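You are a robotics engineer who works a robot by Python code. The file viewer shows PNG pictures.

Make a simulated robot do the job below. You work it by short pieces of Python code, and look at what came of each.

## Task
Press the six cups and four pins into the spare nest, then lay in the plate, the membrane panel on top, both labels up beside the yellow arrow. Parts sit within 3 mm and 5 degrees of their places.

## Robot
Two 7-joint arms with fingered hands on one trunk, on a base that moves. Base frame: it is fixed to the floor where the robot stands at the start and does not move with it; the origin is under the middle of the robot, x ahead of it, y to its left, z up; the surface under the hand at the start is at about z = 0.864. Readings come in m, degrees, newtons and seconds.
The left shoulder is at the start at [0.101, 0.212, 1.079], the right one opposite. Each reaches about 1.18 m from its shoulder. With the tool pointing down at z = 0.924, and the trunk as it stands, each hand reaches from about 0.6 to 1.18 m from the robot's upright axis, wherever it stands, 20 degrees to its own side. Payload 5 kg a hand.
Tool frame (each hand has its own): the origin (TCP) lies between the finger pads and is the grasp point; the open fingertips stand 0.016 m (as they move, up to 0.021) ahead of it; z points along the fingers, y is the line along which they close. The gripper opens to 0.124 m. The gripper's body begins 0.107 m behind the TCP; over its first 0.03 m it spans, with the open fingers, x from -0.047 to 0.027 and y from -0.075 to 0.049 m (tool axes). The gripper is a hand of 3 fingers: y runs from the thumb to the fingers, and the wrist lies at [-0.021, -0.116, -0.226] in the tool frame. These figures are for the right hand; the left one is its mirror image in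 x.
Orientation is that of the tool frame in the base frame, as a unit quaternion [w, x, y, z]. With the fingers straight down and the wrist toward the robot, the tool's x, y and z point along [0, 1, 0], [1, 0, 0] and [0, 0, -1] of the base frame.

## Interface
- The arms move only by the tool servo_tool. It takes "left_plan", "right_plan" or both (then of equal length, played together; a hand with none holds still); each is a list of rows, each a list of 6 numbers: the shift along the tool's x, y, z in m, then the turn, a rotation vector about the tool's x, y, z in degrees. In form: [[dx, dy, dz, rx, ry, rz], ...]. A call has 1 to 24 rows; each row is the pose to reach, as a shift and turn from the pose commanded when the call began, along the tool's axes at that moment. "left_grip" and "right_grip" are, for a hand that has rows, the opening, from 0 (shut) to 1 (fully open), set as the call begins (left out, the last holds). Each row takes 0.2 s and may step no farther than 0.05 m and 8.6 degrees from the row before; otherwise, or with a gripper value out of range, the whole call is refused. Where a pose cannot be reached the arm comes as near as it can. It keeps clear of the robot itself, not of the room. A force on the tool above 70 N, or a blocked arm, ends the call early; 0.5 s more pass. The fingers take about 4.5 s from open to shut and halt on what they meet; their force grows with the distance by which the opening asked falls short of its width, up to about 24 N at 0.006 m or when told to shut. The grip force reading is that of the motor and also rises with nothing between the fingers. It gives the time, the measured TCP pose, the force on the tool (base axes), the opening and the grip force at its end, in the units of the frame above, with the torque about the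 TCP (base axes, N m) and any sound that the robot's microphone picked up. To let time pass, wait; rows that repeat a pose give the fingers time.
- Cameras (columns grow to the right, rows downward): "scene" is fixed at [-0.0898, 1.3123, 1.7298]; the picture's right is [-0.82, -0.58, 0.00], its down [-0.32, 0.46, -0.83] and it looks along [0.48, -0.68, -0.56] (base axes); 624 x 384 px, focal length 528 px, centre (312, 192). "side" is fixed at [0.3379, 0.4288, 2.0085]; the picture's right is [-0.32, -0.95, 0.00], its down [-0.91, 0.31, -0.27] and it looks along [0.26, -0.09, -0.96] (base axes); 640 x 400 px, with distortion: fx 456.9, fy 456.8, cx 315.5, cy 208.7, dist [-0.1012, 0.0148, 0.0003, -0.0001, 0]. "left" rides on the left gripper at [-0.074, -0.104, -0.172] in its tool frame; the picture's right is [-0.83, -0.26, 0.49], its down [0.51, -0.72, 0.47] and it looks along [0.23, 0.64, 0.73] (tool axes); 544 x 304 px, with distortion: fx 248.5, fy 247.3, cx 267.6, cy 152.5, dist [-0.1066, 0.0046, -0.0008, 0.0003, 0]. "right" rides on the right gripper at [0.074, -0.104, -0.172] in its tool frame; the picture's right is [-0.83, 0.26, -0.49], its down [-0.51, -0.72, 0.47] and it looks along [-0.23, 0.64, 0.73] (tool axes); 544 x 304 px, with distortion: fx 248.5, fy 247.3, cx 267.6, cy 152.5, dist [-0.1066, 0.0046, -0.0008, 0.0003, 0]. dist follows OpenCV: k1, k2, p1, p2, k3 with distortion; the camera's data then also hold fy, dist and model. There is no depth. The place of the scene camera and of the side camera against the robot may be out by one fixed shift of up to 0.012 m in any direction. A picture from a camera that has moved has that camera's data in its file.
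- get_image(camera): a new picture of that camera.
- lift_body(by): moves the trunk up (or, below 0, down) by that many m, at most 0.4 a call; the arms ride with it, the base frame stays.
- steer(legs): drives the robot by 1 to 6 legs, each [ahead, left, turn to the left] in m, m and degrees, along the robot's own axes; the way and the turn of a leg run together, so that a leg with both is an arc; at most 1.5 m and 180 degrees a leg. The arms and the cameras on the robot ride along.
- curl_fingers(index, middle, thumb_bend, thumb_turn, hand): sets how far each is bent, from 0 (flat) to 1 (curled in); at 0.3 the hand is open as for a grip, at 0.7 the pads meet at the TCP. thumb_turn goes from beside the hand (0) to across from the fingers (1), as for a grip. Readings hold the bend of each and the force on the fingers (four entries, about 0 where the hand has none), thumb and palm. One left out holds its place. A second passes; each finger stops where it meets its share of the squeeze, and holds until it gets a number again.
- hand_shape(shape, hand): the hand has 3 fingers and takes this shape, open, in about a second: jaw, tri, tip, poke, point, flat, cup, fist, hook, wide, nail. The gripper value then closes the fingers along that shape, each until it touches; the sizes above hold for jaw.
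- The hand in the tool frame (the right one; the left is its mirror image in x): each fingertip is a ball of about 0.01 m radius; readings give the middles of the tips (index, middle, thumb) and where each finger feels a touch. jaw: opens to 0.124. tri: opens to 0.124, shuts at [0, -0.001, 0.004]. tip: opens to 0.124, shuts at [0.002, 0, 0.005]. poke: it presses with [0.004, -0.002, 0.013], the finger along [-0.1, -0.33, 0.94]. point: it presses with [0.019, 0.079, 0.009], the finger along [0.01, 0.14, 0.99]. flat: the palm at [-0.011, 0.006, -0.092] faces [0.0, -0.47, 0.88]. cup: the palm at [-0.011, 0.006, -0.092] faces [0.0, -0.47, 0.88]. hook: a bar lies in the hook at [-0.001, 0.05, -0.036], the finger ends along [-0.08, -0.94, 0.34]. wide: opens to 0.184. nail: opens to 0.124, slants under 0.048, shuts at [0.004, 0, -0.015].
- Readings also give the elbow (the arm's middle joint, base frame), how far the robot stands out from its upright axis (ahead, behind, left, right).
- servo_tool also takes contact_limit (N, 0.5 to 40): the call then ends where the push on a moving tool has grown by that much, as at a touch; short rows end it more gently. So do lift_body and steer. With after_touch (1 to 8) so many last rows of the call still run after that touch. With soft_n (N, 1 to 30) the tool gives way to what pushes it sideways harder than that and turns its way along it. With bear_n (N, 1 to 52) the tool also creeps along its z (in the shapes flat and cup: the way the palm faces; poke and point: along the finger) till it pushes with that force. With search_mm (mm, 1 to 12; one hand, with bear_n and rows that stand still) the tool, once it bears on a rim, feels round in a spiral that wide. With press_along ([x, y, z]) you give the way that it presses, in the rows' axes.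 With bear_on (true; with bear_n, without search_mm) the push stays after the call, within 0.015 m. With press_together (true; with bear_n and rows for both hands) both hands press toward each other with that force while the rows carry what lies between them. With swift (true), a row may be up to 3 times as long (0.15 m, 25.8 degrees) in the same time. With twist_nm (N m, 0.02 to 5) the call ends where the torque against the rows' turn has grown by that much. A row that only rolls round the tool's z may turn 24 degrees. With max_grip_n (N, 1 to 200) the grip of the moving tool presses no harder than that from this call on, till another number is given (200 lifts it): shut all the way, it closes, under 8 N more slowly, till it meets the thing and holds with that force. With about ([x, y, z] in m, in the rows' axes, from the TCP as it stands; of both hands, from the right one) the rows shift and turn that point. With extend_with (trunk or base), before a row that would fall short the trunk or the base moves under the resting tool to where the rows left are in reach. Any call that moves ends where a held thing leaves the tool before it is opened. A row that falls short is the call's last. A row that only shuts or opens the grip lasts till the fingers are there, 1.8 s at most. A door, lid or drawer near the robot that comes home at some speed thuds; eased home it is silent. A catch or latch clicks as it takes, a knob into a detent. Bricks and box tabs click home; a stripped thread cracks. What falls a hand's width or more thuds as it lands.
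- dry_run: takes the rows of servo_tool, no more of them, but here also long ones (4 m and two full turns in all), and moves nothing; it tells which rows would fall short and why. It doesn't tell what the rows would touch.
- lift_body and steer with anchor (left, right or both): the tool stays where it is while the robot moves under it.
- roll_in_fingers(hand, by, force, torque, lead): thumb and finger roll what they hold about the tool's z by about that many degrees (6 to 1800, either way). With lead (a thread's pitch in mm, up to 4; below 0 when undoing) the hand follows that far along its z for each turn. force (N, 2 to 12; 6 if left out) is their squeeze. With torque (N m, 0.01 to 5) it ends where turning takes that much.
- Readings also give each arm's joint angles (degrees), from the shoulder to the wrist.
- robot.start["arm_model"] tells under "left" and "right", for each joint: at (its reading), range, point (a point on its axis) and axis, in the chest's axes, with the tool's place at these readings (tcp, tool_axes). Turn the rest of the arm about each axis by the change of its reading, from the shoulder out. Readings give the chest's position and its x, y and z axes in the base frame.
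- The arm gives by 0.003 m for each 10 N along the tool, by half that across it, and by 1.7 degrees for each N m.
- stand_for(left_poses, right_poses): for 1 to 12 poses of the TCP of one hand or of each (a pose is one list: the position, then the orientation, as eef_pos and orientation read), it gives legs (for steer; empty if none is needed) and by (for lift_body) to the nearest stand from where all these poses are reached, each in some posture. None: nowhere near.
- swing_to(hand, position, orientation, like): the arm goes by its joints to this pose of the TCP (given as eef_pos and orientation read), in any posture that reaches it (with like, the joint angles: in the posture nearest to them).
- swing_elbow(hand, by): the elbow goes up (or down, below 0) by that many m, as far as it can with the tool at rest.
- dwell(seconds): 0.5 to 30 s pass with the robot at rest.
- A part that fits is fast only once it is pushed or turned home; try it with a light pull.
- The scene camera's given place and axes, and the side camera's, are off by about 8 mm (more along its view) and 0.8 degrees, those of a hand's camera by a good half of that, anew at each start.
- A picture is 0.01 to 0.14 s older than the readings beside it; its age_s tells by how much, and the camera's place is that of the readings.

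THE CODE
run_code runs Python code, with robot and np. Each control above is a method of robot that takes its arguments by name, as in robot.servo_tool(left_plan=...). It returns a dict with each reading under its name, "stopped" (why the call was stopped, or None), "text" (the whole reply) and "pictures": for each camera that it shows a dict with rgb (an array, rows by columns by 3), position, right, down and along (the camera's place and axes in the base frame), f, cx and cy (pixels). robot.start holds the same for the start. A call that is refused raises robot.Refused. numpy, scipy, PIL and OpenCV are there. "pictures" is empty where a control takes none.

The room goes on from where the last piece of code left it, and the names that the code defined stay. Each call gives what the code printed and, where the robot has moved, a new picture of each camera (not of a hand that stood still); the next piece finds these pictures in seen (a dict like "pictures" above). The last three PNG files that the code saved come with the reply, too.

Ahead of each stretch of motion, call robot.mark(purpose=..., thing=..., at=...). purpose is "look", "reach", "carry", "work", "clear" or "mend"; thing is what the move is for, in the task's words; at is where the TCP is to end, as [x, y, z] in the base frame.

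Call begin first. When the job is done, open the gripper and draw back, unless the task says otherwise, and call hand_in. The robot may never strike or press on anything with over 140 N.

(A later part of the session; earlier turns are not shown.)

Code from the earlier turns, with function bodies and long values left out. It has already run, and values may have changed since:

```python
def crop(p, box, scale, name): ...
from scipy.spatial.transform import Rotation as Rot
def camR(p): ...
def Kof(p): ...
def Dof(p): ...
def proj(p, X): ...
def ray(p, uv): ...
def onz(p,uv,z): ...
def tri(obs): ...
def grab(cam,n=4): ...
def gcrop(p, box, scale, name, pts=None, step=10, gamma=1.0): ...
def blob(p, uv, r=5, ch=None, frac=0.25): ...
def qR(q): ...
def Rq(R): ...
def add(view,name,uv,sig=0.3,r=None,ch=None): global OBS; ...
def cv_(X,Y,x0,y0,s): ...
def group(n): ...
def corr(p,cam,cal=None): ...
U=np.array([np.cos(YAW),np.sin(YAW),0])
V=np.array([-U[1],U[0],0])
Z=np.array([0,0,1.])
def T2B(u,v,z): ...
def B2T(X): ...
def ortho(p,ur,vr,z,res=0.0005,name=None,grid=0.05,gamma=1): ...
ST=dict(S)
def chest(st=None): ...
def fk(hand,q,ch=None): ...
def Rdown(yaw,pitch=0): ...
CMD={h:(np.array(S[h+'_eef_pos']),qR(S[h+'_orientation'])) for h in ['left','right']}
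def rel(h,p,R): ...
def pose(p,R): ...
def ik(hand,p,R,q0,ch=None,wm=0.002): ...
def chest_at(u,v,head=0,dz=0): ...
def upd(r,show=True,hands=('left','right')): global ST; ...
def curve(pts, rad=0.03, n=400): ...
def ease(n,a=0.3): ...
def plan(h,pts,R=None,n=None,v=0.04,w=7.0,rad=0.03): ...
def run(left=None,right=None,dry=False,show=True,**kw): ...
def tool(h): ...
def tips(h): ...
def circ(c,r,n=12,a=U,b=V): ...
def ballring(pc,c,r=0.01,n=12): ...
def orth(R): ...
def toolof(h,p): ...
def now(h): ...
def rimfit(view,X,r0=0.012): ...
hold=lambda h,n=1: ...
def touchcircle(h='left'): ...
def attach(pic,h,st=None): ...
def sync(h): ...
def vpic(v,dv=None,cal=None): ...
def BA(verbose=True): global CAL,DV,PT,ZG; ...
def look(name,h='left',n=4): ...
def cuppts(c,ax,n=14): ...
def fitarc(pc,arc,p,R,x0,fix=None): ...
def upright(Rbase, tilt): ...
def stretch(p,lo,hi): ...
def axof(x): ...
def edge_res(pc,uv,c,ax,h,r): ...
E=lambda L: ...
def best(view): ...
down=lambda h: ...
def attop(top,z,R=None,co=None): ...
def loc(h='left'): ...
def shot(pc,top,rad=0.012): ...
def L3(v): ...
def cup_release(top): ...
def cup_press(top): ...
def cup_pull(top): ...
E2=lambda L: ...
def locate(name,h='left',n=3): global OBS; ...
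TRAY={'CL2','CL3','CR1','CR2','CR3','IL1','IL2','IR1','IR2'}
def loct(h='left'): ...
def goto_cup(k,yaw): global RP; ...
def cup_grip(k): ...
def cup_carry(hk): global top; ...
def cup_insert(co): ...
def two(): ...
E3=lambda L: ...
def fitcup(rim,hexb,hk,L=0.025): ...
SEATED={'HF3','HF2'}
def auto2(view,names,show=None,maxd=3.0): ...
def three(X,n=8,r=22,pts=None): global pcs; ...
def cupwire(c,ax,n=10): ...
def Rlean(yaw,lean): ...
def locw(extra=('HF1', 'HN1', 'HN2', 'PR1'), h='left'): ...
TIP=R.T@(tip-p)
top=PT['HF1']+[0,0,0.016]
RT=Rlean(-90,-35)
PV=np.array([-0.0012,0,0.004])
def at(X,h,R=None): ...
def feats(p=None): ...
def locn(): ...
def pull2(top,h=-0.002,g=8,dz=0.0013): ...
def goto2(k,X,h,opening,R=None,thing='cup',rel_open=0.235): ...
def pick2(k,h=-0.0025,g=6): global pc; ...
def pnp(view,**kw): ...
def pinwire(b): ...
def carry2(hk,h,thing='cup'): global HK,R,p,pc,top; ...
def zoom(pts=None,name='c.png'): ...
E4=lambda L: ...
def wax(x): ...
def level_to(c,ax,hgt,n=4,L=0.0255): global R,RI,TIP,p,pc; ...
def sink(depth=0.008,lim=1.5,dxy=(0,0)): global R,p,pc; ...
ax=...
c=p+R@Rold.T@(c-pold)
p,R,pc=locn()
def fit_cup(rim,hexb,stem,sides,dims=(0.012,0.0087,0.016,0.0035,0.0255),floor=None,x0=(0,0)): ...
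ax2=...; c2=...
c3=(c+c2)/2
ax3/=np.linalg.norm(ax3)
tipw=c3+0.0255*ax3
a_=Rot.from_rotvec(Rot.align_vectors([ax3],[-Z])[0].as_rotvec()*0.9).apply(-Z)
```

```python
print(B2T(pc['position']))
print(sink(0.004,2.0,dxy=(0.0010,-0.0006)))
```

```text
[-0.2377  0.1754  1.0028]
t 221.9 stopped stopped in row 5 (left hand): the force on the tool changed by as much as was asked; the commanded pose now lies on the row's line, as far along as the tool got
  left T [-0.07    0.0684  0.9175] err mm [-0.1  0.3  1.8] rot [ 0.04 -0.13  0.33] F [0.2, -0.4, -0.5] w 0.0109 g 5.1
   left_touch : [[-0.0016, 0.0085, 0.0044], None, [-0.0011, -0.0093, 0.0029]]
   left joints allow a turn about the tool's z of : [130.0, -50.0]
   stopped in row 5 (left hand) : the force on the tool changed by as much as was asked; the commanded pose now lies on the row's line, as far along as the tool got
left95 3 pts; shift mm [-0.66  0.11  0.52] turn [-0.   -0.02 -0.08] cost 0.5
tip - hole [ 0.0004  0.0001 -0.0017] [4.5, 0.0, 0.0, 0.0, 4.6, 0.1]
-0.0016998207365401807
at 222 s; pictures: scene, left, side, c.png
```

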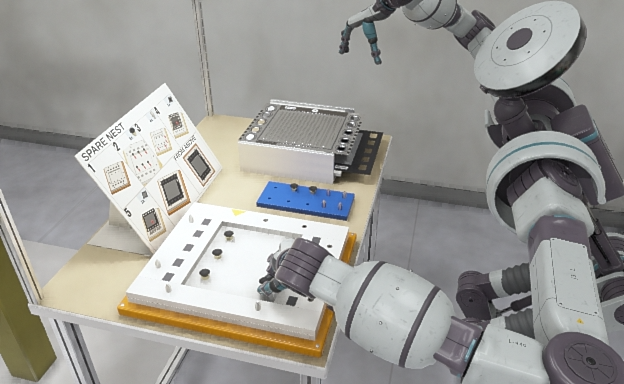

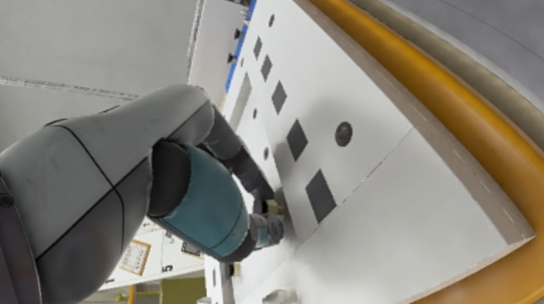

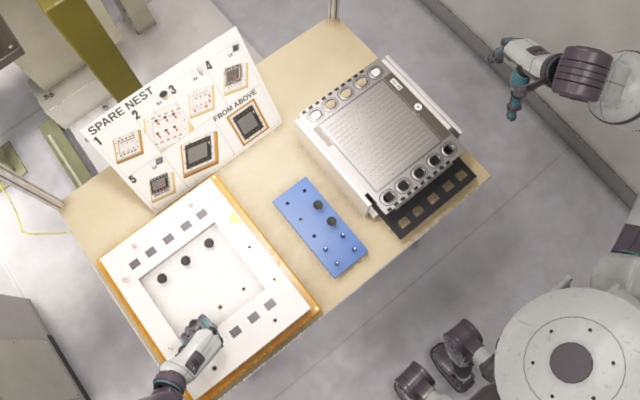

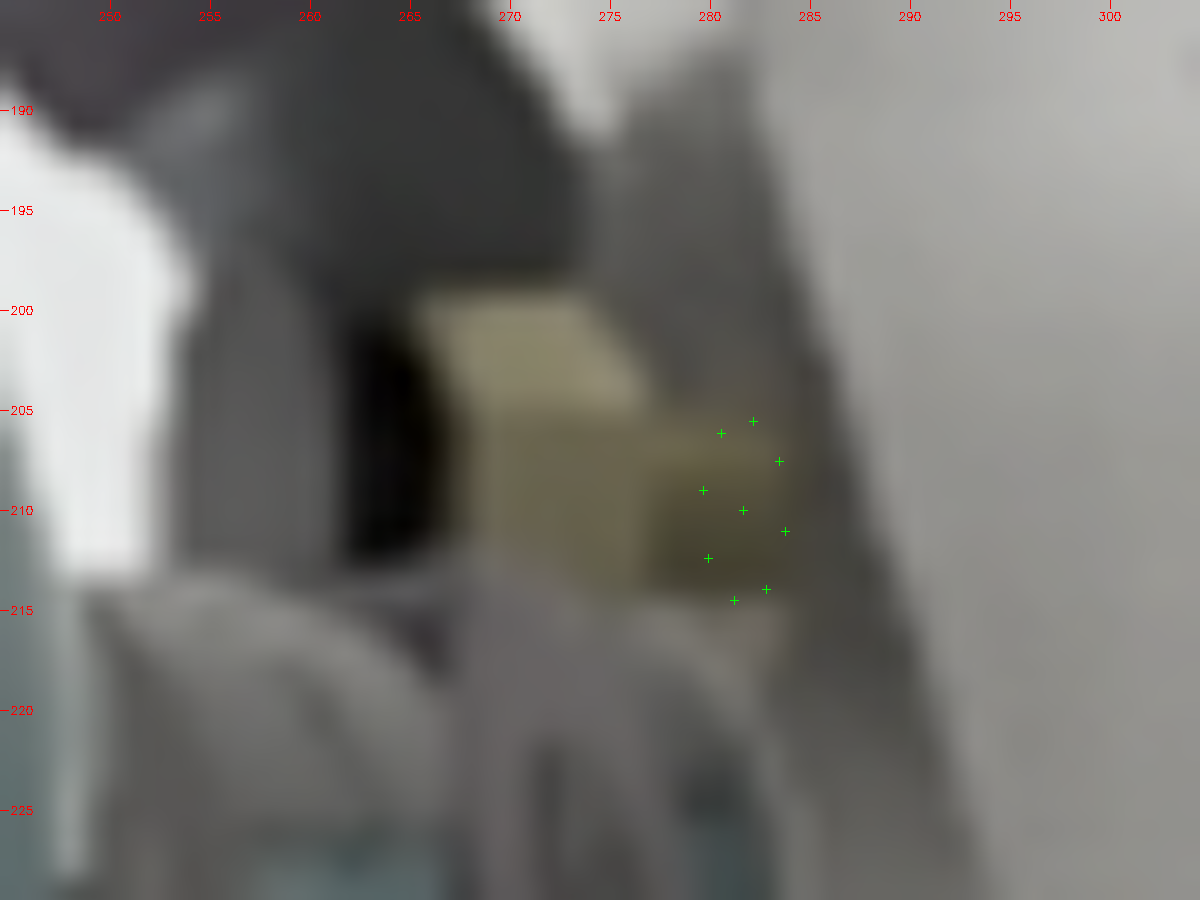

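```python
def deeper(dz,lim=2.5,n=3):
    global p,R,pc
    p1=CMD['left'][0]
    r=run([(p1-[0,0,dz*(i+1)/n],RI) for i in range(n)],contact_limit=lim)
    p,R,pc=locn(); CMD['left']=(p,RI); print('tip - hole',B2T(p+R@TIP)-B2T(PT[HK]),ST['left_finger forces'])
    zoom([PT[HK]]+circ(PT[HK],0.004,8)); return (p+R@TIP-PT[HK])[2]
deeper(0.003)
```

```text
t 223.2 stopped stopped in row 3 (left hand): the force on the tool changed by as much as was asked; the commanded pose now lies on the row's line, as far along as the tool got
  left T [-0.07    0.0675  0.917 ] err mm [ 1.  -0.9  2. ] rot [ 0.04 -0.13  0.33] F [-0.1, 0.5, -0.7] w 0.0138 g 5.2
   left_touch : [[-0.001, 0.0086, 0.0041], None, [-0.0008, -0.0101, 0.0031]]
   left joints allow a turn about the tool's z of : [130.0, -50.0]
   stopped in row 3 (left hand) : the force on the tool changed by as much as was asked; the commanded pose now lies on the row's line, as far along as the tool got
left96 3 pts; shift mm [-0.88  0.79 -0.29] turn [ 0.   -0.02 -0.16] cost 1.0
tip - hole [ 0.0004 -0.0001 -0.003 ] [4.5, 0.0, 0.0, 0.0, 5.2, 0.1]
at 223 s; pictures: scene, left, side, c.png
```

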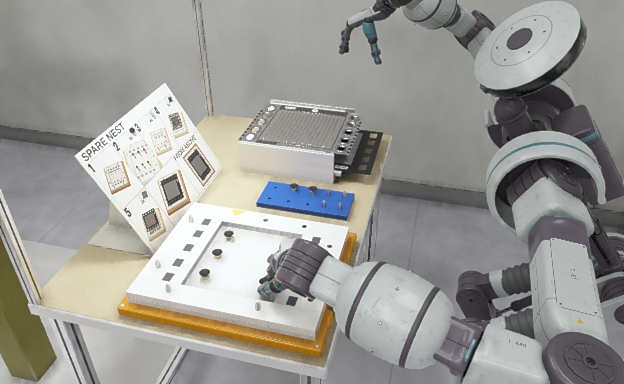

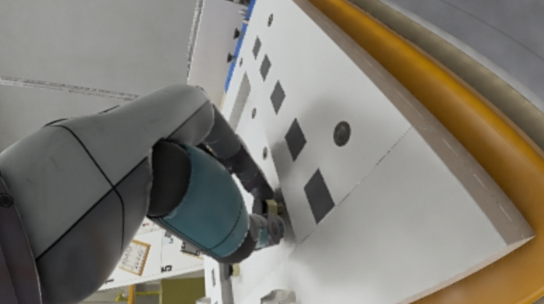

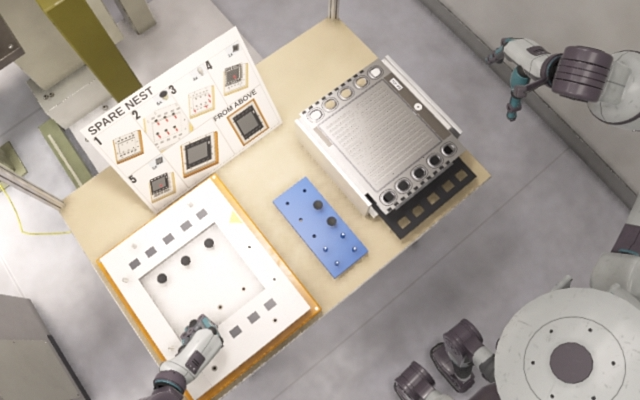

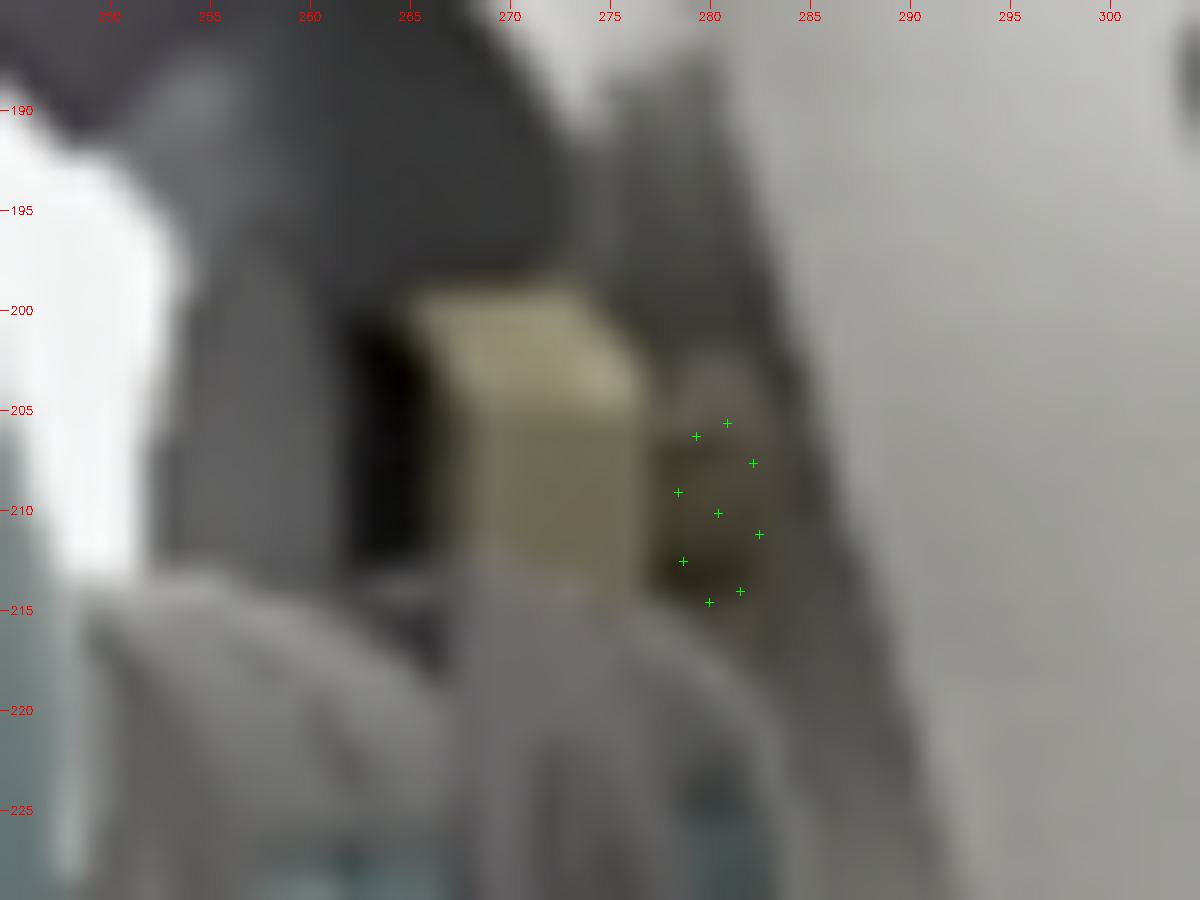

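```python
robot.mark(purpose='work',thing='cup',at=L3(at(top,0.0155)))
p0=CMD['left'][0]
r=run([(p0+[0,0,0.0003],RI)]*3,left_grip=0.235)
p,R,pc=locn(); CMD['left']=(p,RI)
zoom(cupwire(top,-Z))
```

```text
t 225.1 stopped None
  left T [-0.0701  0.0673  0.9172] err mm [ 0.9 -1.   0.2] rot [ 0.04 -0.13  0.33] F [-0.8, 0.2, -0.5] w 0.0319 g 0.1
   left_mean force : [-0.1, 0.0, 0.05]
   right_mean force : [0.08, 0.31, 0.11]
   left joints allow a turn about the tool's z of : [130.0, -50.0]
left97 3 pts; shift mm [-1.09  0.99 -0.13] turn [ 0.02  0.   -0.14] cost 1.1
at 225 s; pictures: scene, left, side, c.png
```

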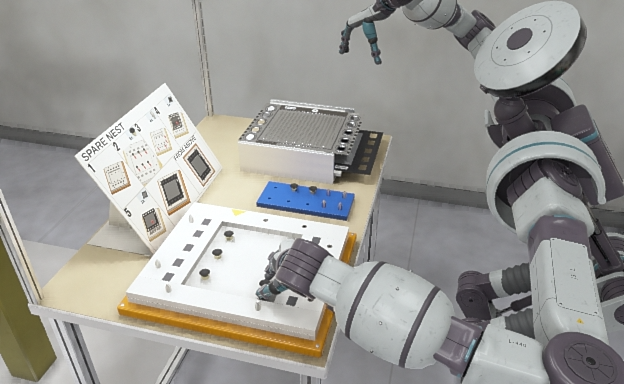

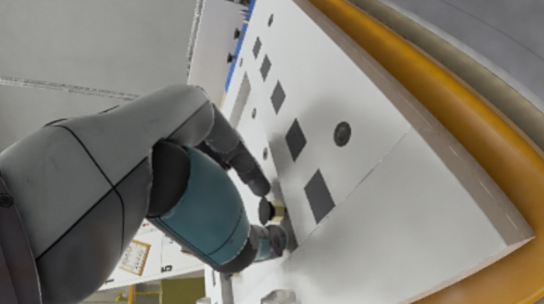

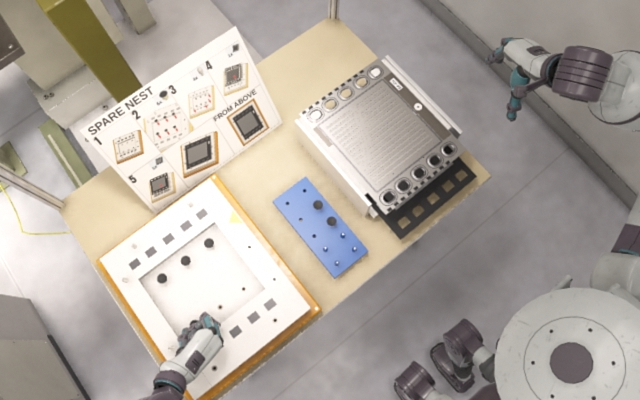

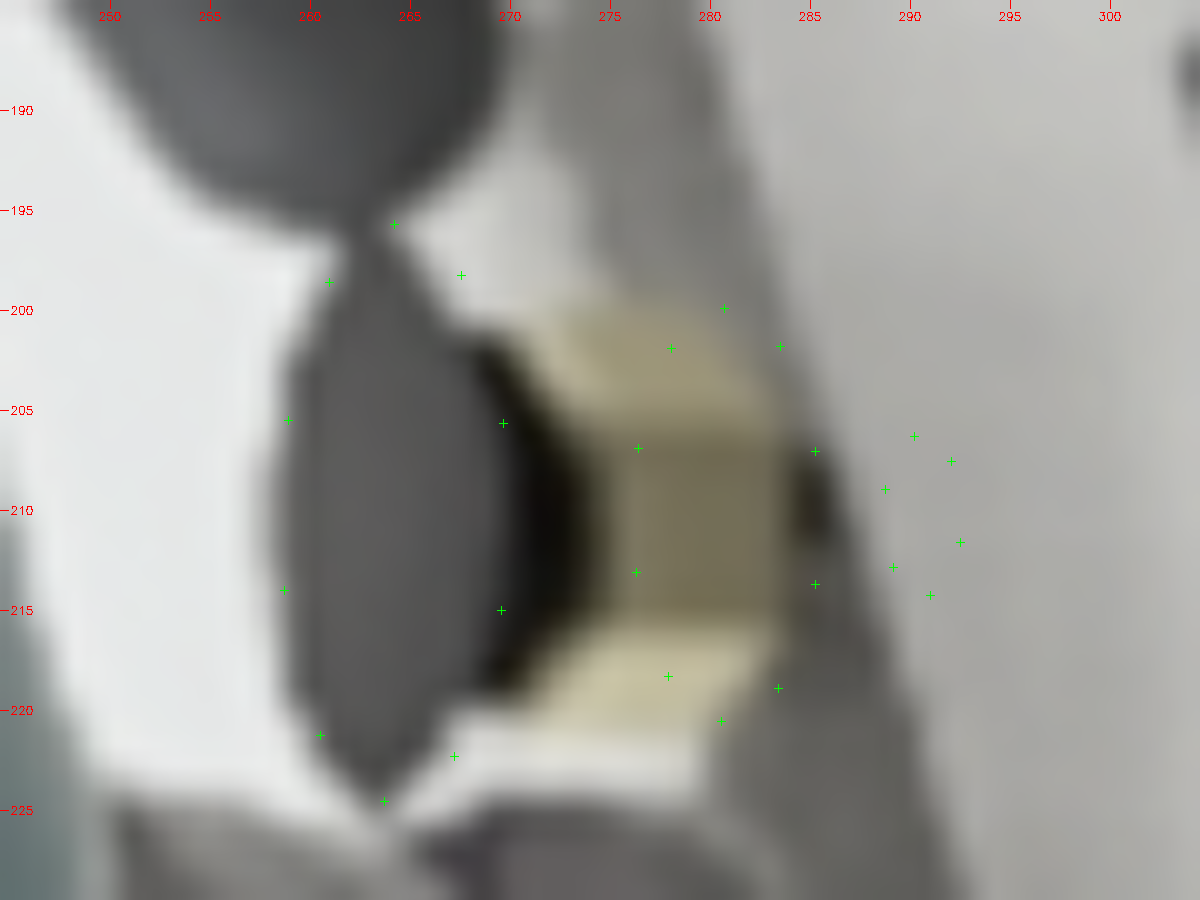

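```python
def press2(top,off=0.008):
    global p,R,pc
    robot.mark(purpose='work',thing='cup',at=L3(at(top,0.008)))
    p0=CMD['left'][0]; pp=at(top,0.0165)+off*V
    run(plan('left',[np.r_[p0[:2],pp[2]-0.002],pp],RT,n=3,rad=0.004),show=False)
    run([(pp,RT)]*4,left_grip=0.02,max_grip_n=8,show=False)
    r=run([(pp-[0,0,0.004*i],RT) for i in range(1,7)],contact_limit=13)
    p,R,pc=locn(); CMD['left']=(p-[0,0,0.0015],RT); shot(pc,top)
    return 'snap' in str(r.get('heard'))
ok=press2(top); print(ok)
if ok: print('held',pull2(top))
```

```text
t 229.7 stopped stopped in row 4 (left hand): the force on the tool changed by as much as was asked; the commanded pose now lies on the row's line, as far along as the tool got
  left T [-0.0683  0.075   0.9311] err mm [ 2.  -1.4 19.4] rot [-0.04 -0.37  0.1 ] F [0.6, 0.2, 2.9] w 0.0048 g 0.1
   left_touch : [[-0.0072, 0.0138, 0.0172], None, None]
   left joints allow a turn about the tool's z of : [130.0, -60.0]
   heard : snap
   stopped in row 4 (left hand) : the force on the tool changed by as much as was asked; the commanded pose now lies on the row's line, as far along as the tool got
left98 3 pts; shift mm [-0.71  1.57  0.99] turn [-0.1  -0.09 -0.12] cost 2.0
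True
left99 3 pts; shift mm [-0.84  0.98  0.99] turn [-0.06 -0.02 -0.12] cost 1.0
pinch - top [-0.     -0.0006 -0.0002]
t 234.5 stopped None
  left T [-0.0695  0.0683  0.9159] err mm [ 0.4 -0.6 -1.3] rot [-0.01 -0.36 -0.  ] F [0.5, 0.6, 0.5] w 0.0208 g 8.0
   left_mean force : [0.54, 0.33, 0.19]
   left_touch : [[-0.0009, 0.0119, 0.0018], None, [0.0002, -0.0134, 0.0034]]
   right_mean force : [-0.06, 0.14, 0.19]
   left joints allow a turn about the tool's z of : [130.0, -50.0]
t 235.2 stopped None
  left T [-0.0693  0.068   0.9163] err mm [ 0.7 -0.8 -2.2] rot [-0.03 -0.25  0.  ] F [-1.0, -0.1, -0.8] w 0.0206 g 7.7
   left_mean force : [-1.1, 0.74, -1.2]
   left_touch : [[-0.0013, 0.0122, 0.0023], None, [-0.0001, -0.0126, 0.0031]]
   right_mean force : [0.03, 0.13, 0.12]
   left joints allow a turn about the tool's z of : [130.0, -50.0]
held True
at 235 s; pictures: scene, left, side, a.png
```

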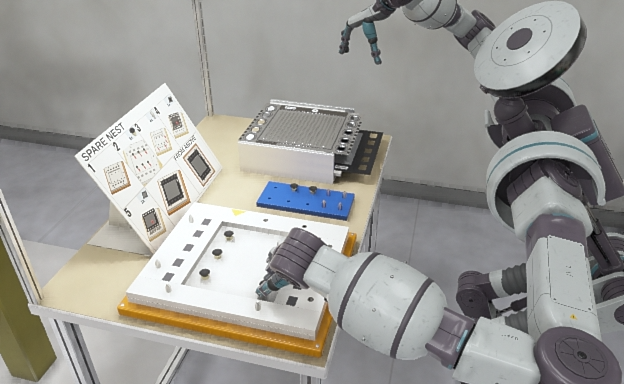

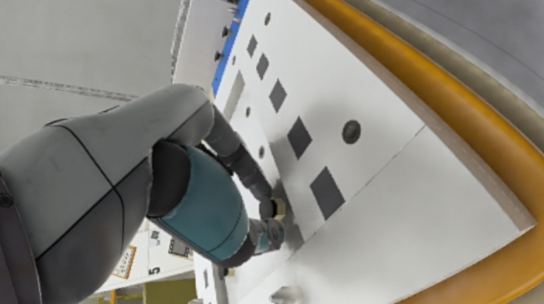

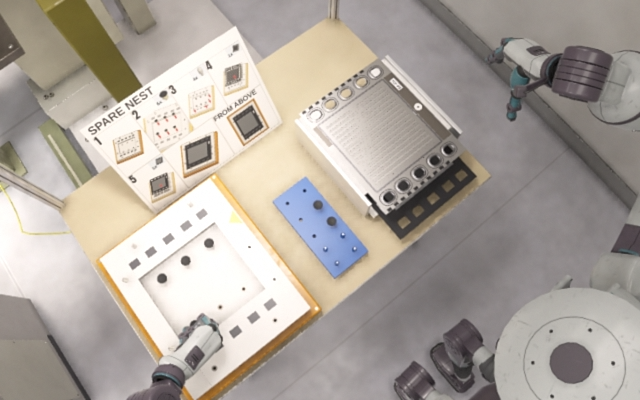

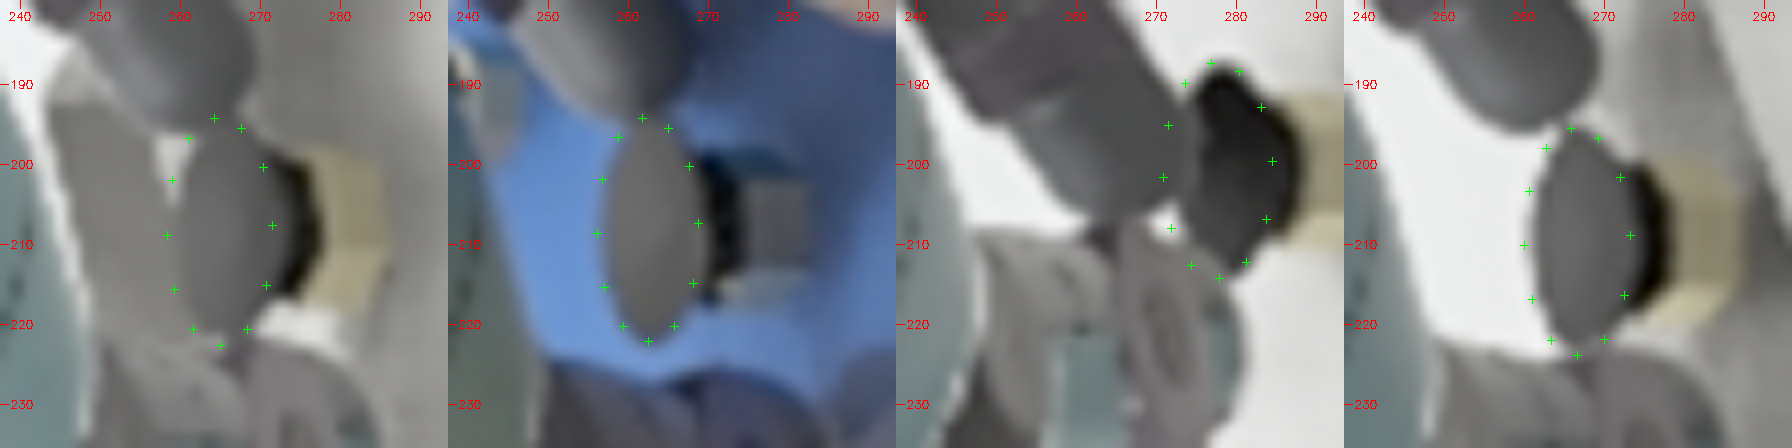

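```python
SEATED.add('HN3')
print(TRAY)
ok=goto2('CR3',PT['CR3'],0.03,0.27)
print(ok)
def pick2(k,h=-0.0028,g=9,n=5):
    global pc
    p,R,pc=loct(); CMD['left']=(p,RT)
    run(plan('left',[at(PT[k],0.012),at(PT[k],h)],RT,n=4))
    p,R,pc=loct(); print('pinch - top',B2T(p+R@PV)-B2T(PT[k])); shot(pc,PT[k])
    run(hold('left',n),left_grip=0,max_grip_n=g); TRAY.discard(k); print(ST['left_fingertips'],ST['left_finger forces'])
    p2,R2,pc=loct(); shot(pc,PT[k])
    return R.T@(PT[k]-p)
if ok: CT=pick2('CR3',n=2)
```

```text
{'IL1', 'CR2', 'IL2', 'CR3', 'IR1', 'IR2'}
every row is in reach
left fingertips at the last pose, as now bent (base frame): [[0.6, 0.276, 0.921], [0.567, 0.294, 0.981], [0.584, 0.322, 0.924]]
t 240.6 stopped None
  left T [-0.0719 -0.3438  0.9277] err mm [0.  0.2 1.7] rot [-0.01 -0.36 -0.  ] F [0.4, -0.3, 0.4] w 0.0315 g 0.1
   left joints allow a turn about the tool's z of : [100.0, -60.0]
True
  left100 ['CR3', 'IL2'] reading off by [-1.6  0.8  1.9]
t 241.6 stopped None
  left T [-0.0735 -0.3429  0.8938] err mm [-1.9  0.5  0.6] rot [-0.08 -0.38 -0.15] F [0.4, 0.6, -0.8] w 0.0315 g 0.1
   left joints allow a turn about the tool's z of : [100.0, -70.0]
  left101 ['CR3'] reading off by [-0.2  0.3 -0.5]
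pinch - top [-0.0015  0.0008 -0.0017]
t 243.1 stopped None
  left T [-0.0727 -0.3429  0.8943] err mm [-1.1  0.8  1.1] rot [-0.12 -0.38 -0.04] F [-0.9, 0.4, -0.6] w 0.0192 g 8.0
   left_mean force : [-0.08, 0.25, -0.15]
   left_touch : [[0.0006, 0.0112, 0.0014], None, [0.0009, -0.0142, 0.0035]]
   right_mean force : [0.04, -0.15, 0.05]
   left joints allow a turn about the tool's z of : [100.0, -70.0]
[[-0.0034, 0.0172, 0.0056], [0.012, -0.0046, -0.0654], [0.0004, -0.0212, 0.0028]] [4.9, 0.1, 0.1, 0.0, 6.5, 0.0]
  left102 [] reading off by [0. 0. 0.]
at 243 s; pictures: scene, left, side, a.png
```

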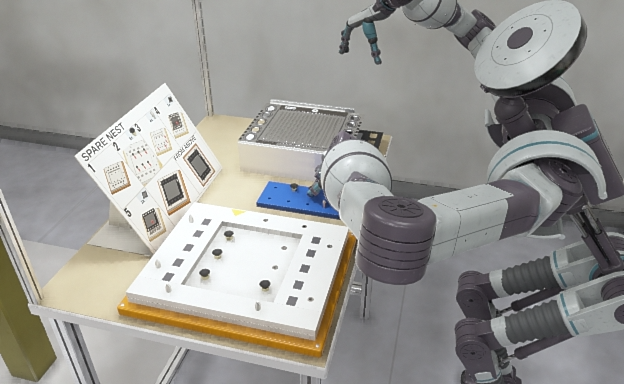

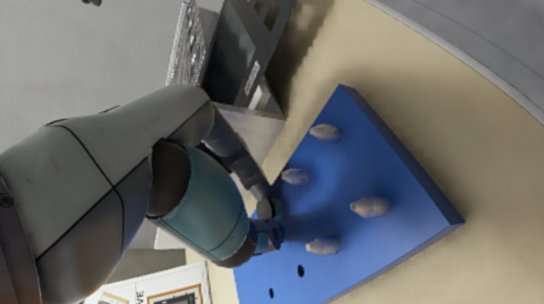

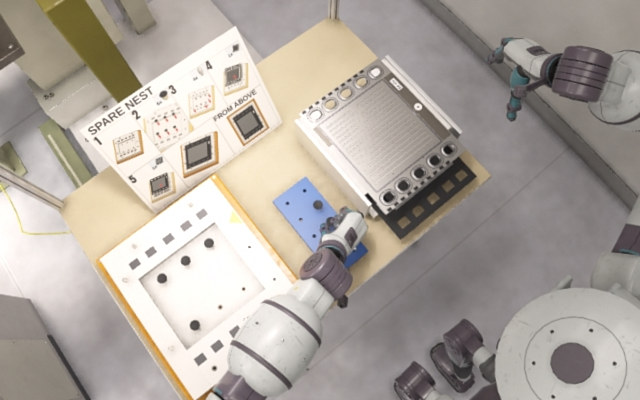

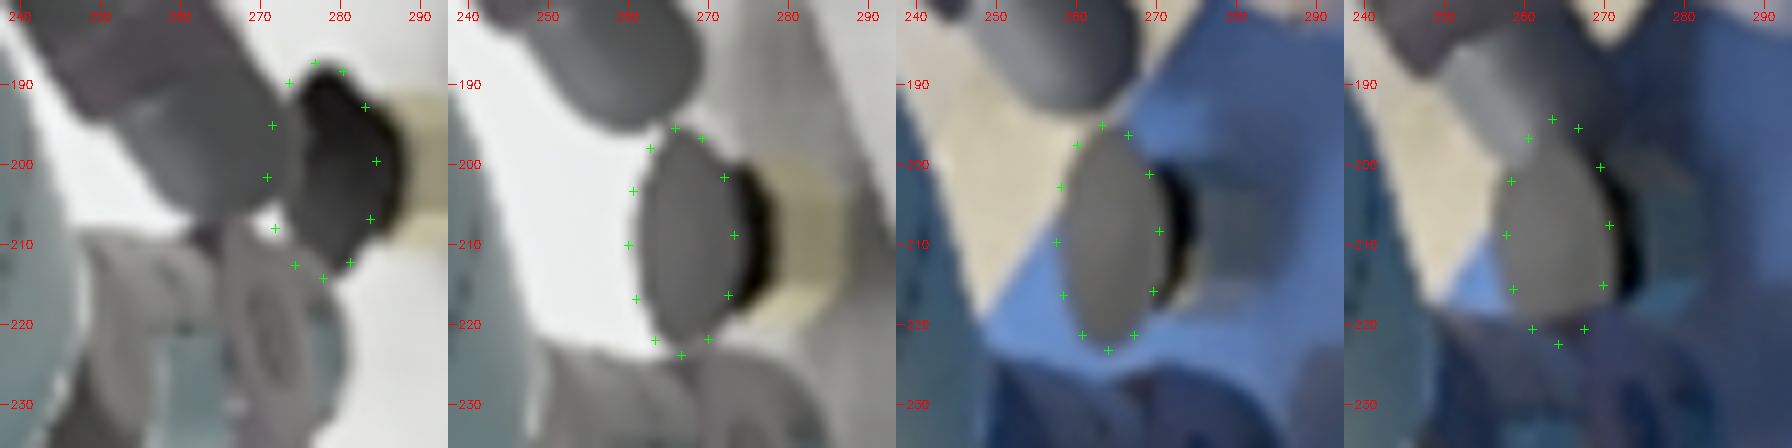

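```python
print(carry2('HN2',0.030))
print(ST['left_touch'],ST['left_fingertips'])
zoom(cupwire(p+R@CT,-Z))
```

```text
every row is in reach
left fingertips at the last pose, as now bent (base frame): [[0.479, 0.605, 0.927], [0.445, 0.616, 0.993], [0.467, 0.641, 0.931]]
t 246.9 stopped None
  left T [-0.0718 -0.0013  0.9319] err mm [-1.5 -0.7 -1.3] rot [-0.14  0.13 -0.27] F [-0.4, 0.0, -0.7] w 0.0174 g 9.3
   left_touch : [[-0.0014, 0.0099, 0.0046], None, [-0.0001, -0.0116, 0.005]]
   left joints allow a turn about the tool's z of : [150.0, -50.0]
[8.5, 0.0, 0.1, 0.0, 8.1, 0.0]
left103 3 pts; shift mm [0.49 0.54 0.53] turn [ 0.01 -0.12 -0.07] cost 2.4
True
[[-0.0014, 0.0099, 0.0046], None, [-0.0001, -0.0116, 0.005]] [[-0.0023, 0.0164, 0.0052], [0.0113, -0.0007, -0.0711], [-0.0011, -0.0199, 0.0023]]
at 247 s; pictures: scene, left, side, c.png
```

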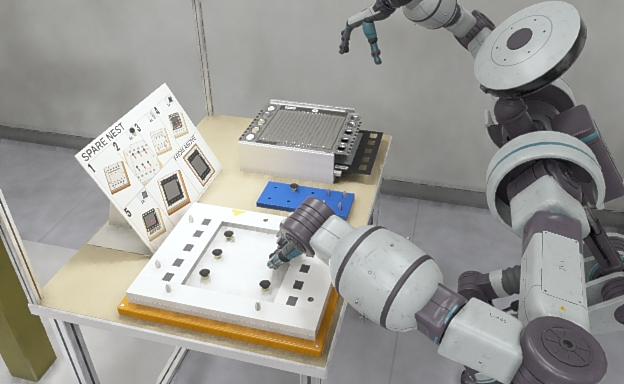

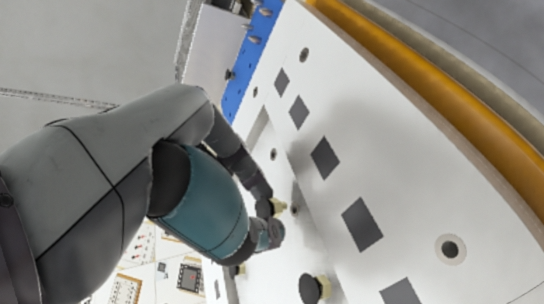

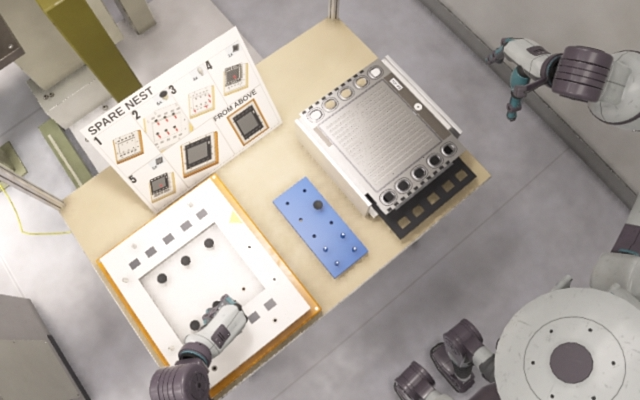

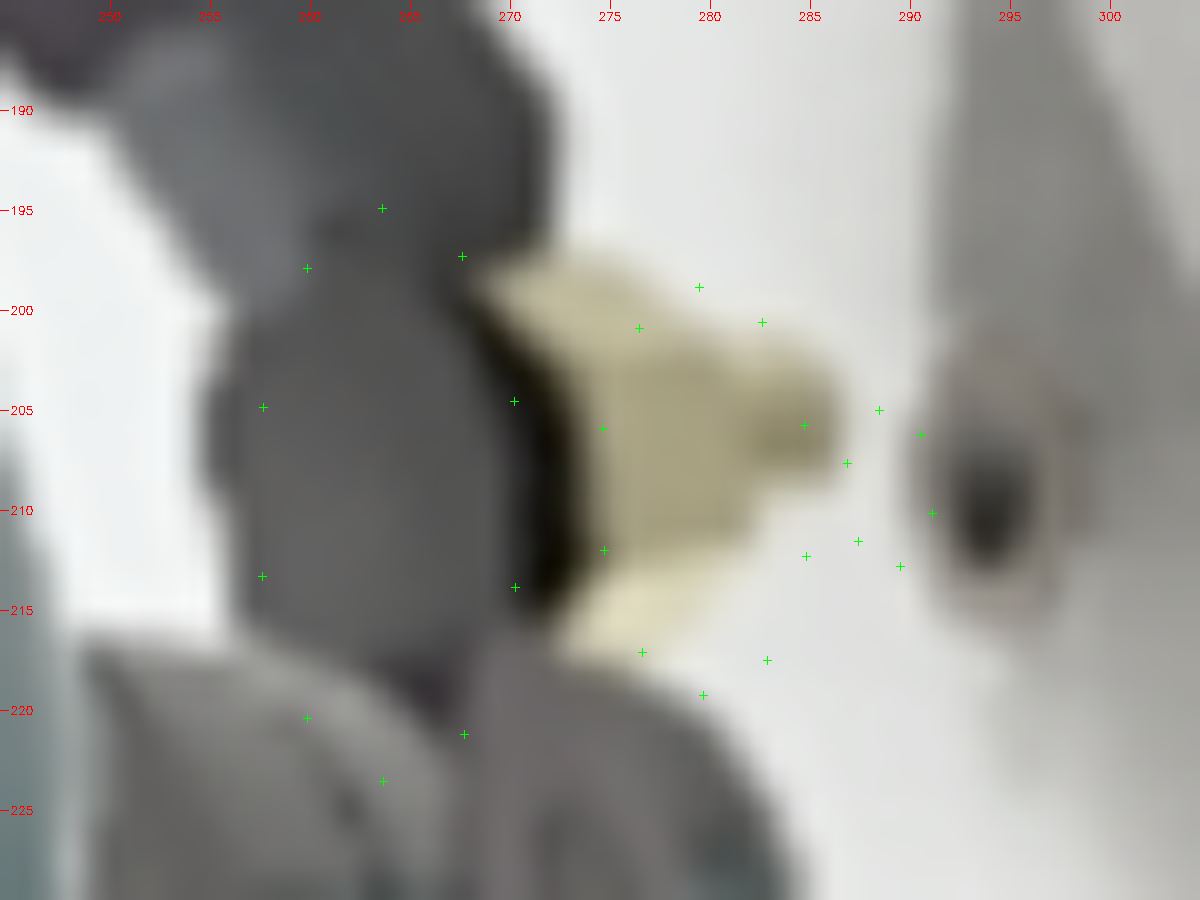

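```python
c,ax=fit_cup([(203,440),(212,370),(235,310),(212,520),(232,590),(440,290),(490,390),(510,480),(508,560),(490,640)],[(620,255),(700,325),(752,530),(700,625)],[(815,365),(843,420),(838,475)],[(770,345),(790,490)])
```

```text
top - hole [-0.0001 -0.0003  0.0329] axis uv deg [ 0.0941 -9.1747] tip - hole [-0.     -0.0044  0.0077] [-0.1 -0.6 -1.2 -0.4 -0.8  0.2  0.4  0.4 -0.4 -1.2 -0.3 -1.7 -0.9 -0.3 -1.3 -1.6 -0.5  0.5 -0.8  1.8 -0.3  0. ]
at 247 s; pictures: c.png
```

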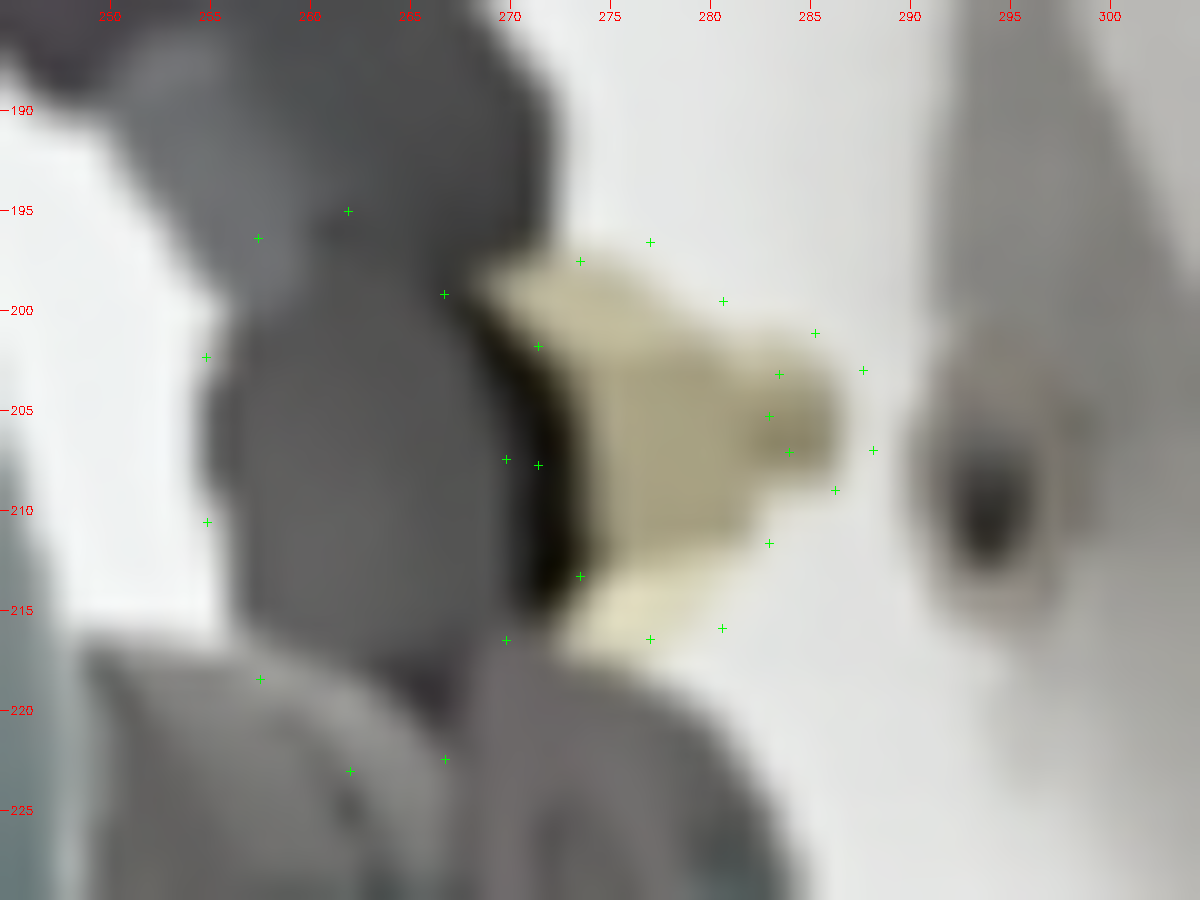

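```python
level_to(c,ax,0.0008)
print(ST['left_finger forces'],ST['left_touch'])
```

```text
t 248.1 stopped None
  left T [-0.0701 -0.0007  0.9262] err mm [1.  0.3 0.3] rot [-0.28 -0.03 -0.16] F [-0.7, 0.6, -0.2] w 0.0174 g 9.4
   left_touch : [[-0.0011, 0.0099, 0.0039], None, [0.0001, -0.012, 0.0053]]
   left joints allow a turn about the tool's z of : [150.0, -190.0]
left104 2 pts; shift mm [-1.2  -0.07 -0.19] turn [ 0.01  0.   -0.04] cost 0.4
tip - hole [-0.0001  0.0002  0.0009]
[8.4, 0.0, 0.0, 0.0, 8.1, 0.0] [[-0.0011, 0.0099, 0.0039], None, [0.0001, -0.012, 0.0053]]
at 248 s; pictures: scene, left, side, c.png
```

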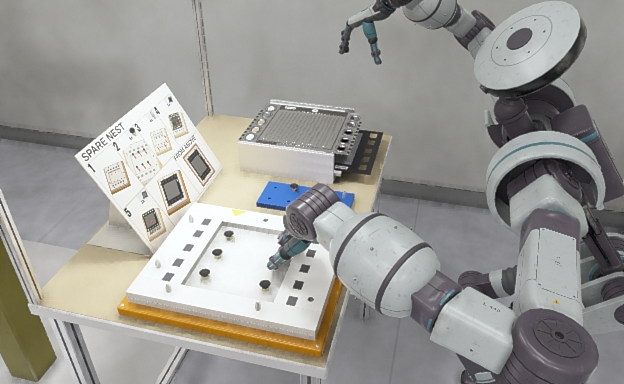

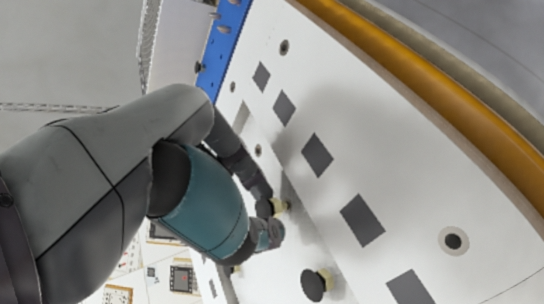

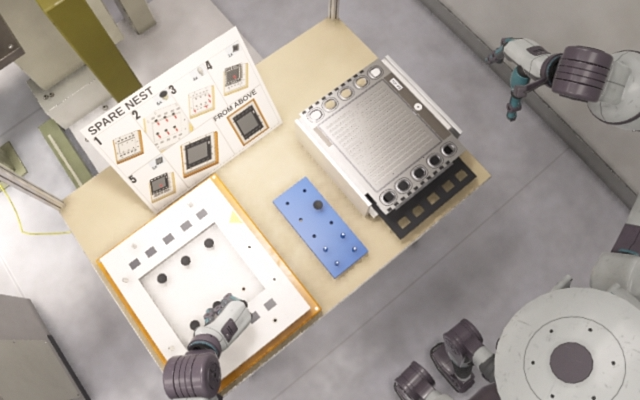

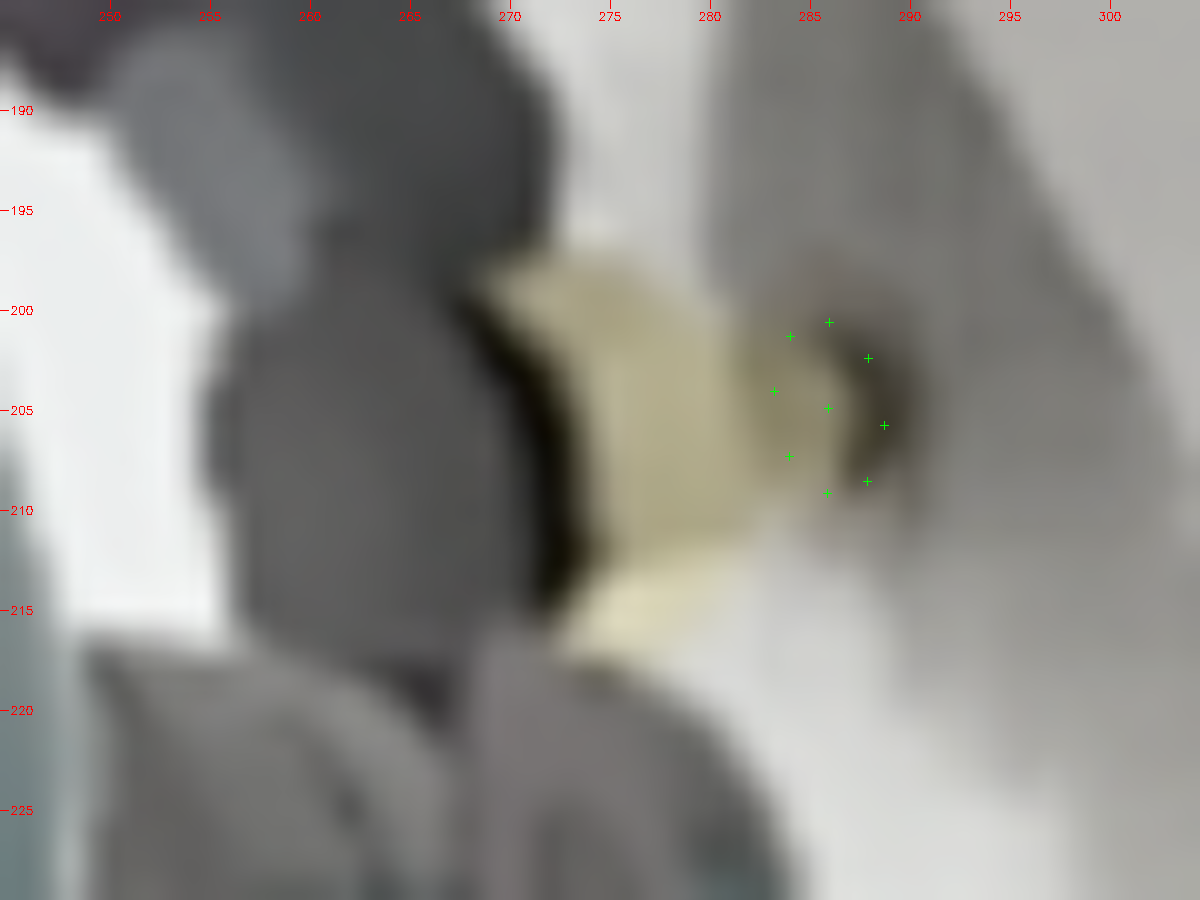

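```python
print(sink(0.008,2.0))
```

```text
t 249.6 stopped stopped in row 5 (left hand): the force on the tool changed by as much as was asked; the commanded pose now lies on the row's line, as far along as the tool got
  left T [-0.0705 -0.0009  0.9244] err mm [ 0.7 -0.1  7.3] rot [-0.28 -0.03 -0.16] F [0.0, -0.2, -0.3] w 0.0174 g 9.2
   left_touch : [[-0.0003, 0.01, 0.0038], None, [0.0008, -0.0123, 0.0044]]
   left joints allow a turn about the tool's z of : [170.0, -190.0]
   stopped in row 5 (left hand) : the force on the tool changed by as much as was asked; the commanded pose now lies on the row's line, as far along as the tool got
left105 2 pts; shift mm [-1.16  0.15 -0.37] turn [ 0.01 -0.   -0.04] cost 0.4
tip - hole [-0.0004  0.0002 -0.0011] [8.8, 0.0, 0.1, 0.1, 8.6, 0.0]
-0.0011151842860172012
at 250 s; pictures: scene, side, c.png
```

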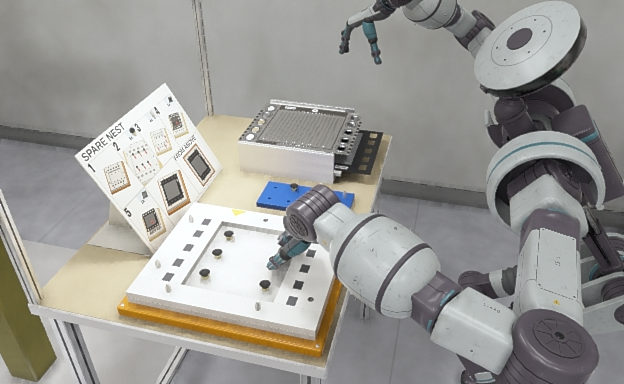

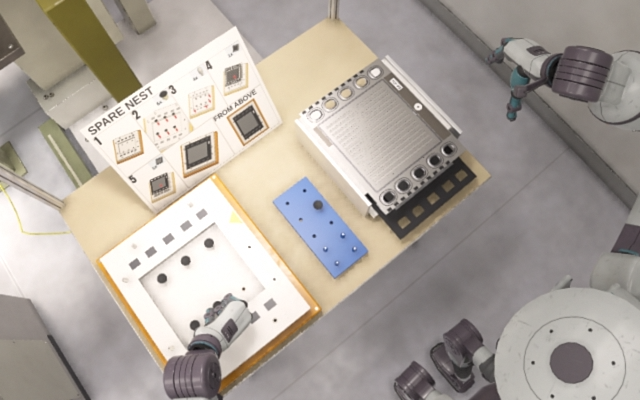

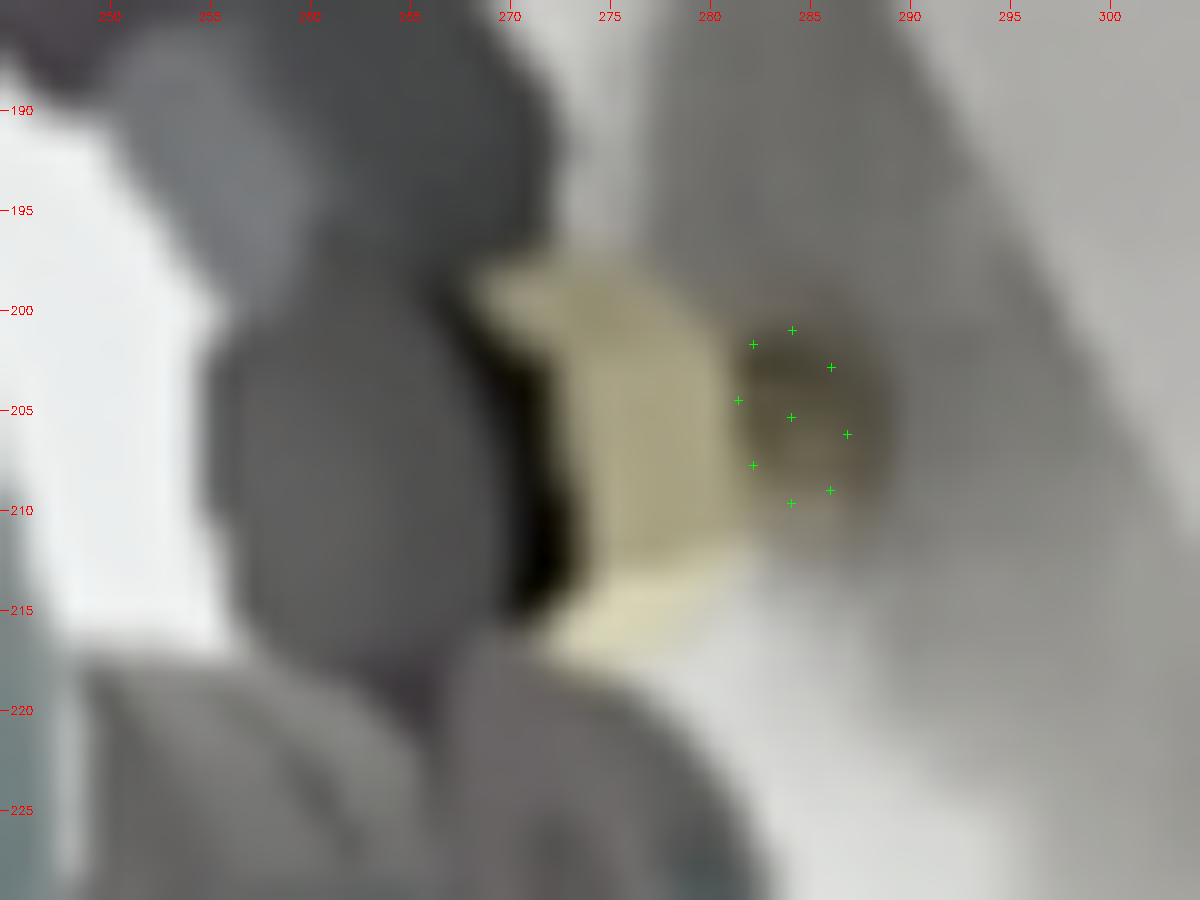

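```python
print(sink(0.008,2.0,dxy=(0.0008,-0.0005)))
```

```text
t 251.2 stopped stopped in row 5 (left hand): the force on the tool changed by as much as was asked; the commanded pose now lies on the row's line, as far along as the tool got
  left T [-0.0712 -0.0011  0.926 ] err mm [-0.8 -0.3  8.9] rot [-0.28 -0.03 -0.16] F [-0.4, 0.3, 0.4] w 0.0176 g 8.8
   left_touch : [[-0.0016, 0.0096, 0.0048], None, [0.0012, -0.0121, 0.0043]]
   left joints allow a turn about the tool's z of : [170.0, -190.0]
   stopped in row 5 (left hand) : the force on the tool changed by as much as was asked; the commanded pose now lies on the row's line, as far along as the tool got
left106 2 pts; shift mm [ 0.76  0.07 -1.1 ] turn [ 0.03 -0.01 -0.02] cost 0.4
tip - hole [ 0.0007 -0.0007 -0.0002] [8.9, 0.0, 0.0, 0.0, 8.8, 0.1]
-0.00024404118695420252
at 251 s; pictures: scene, side, c.png
```

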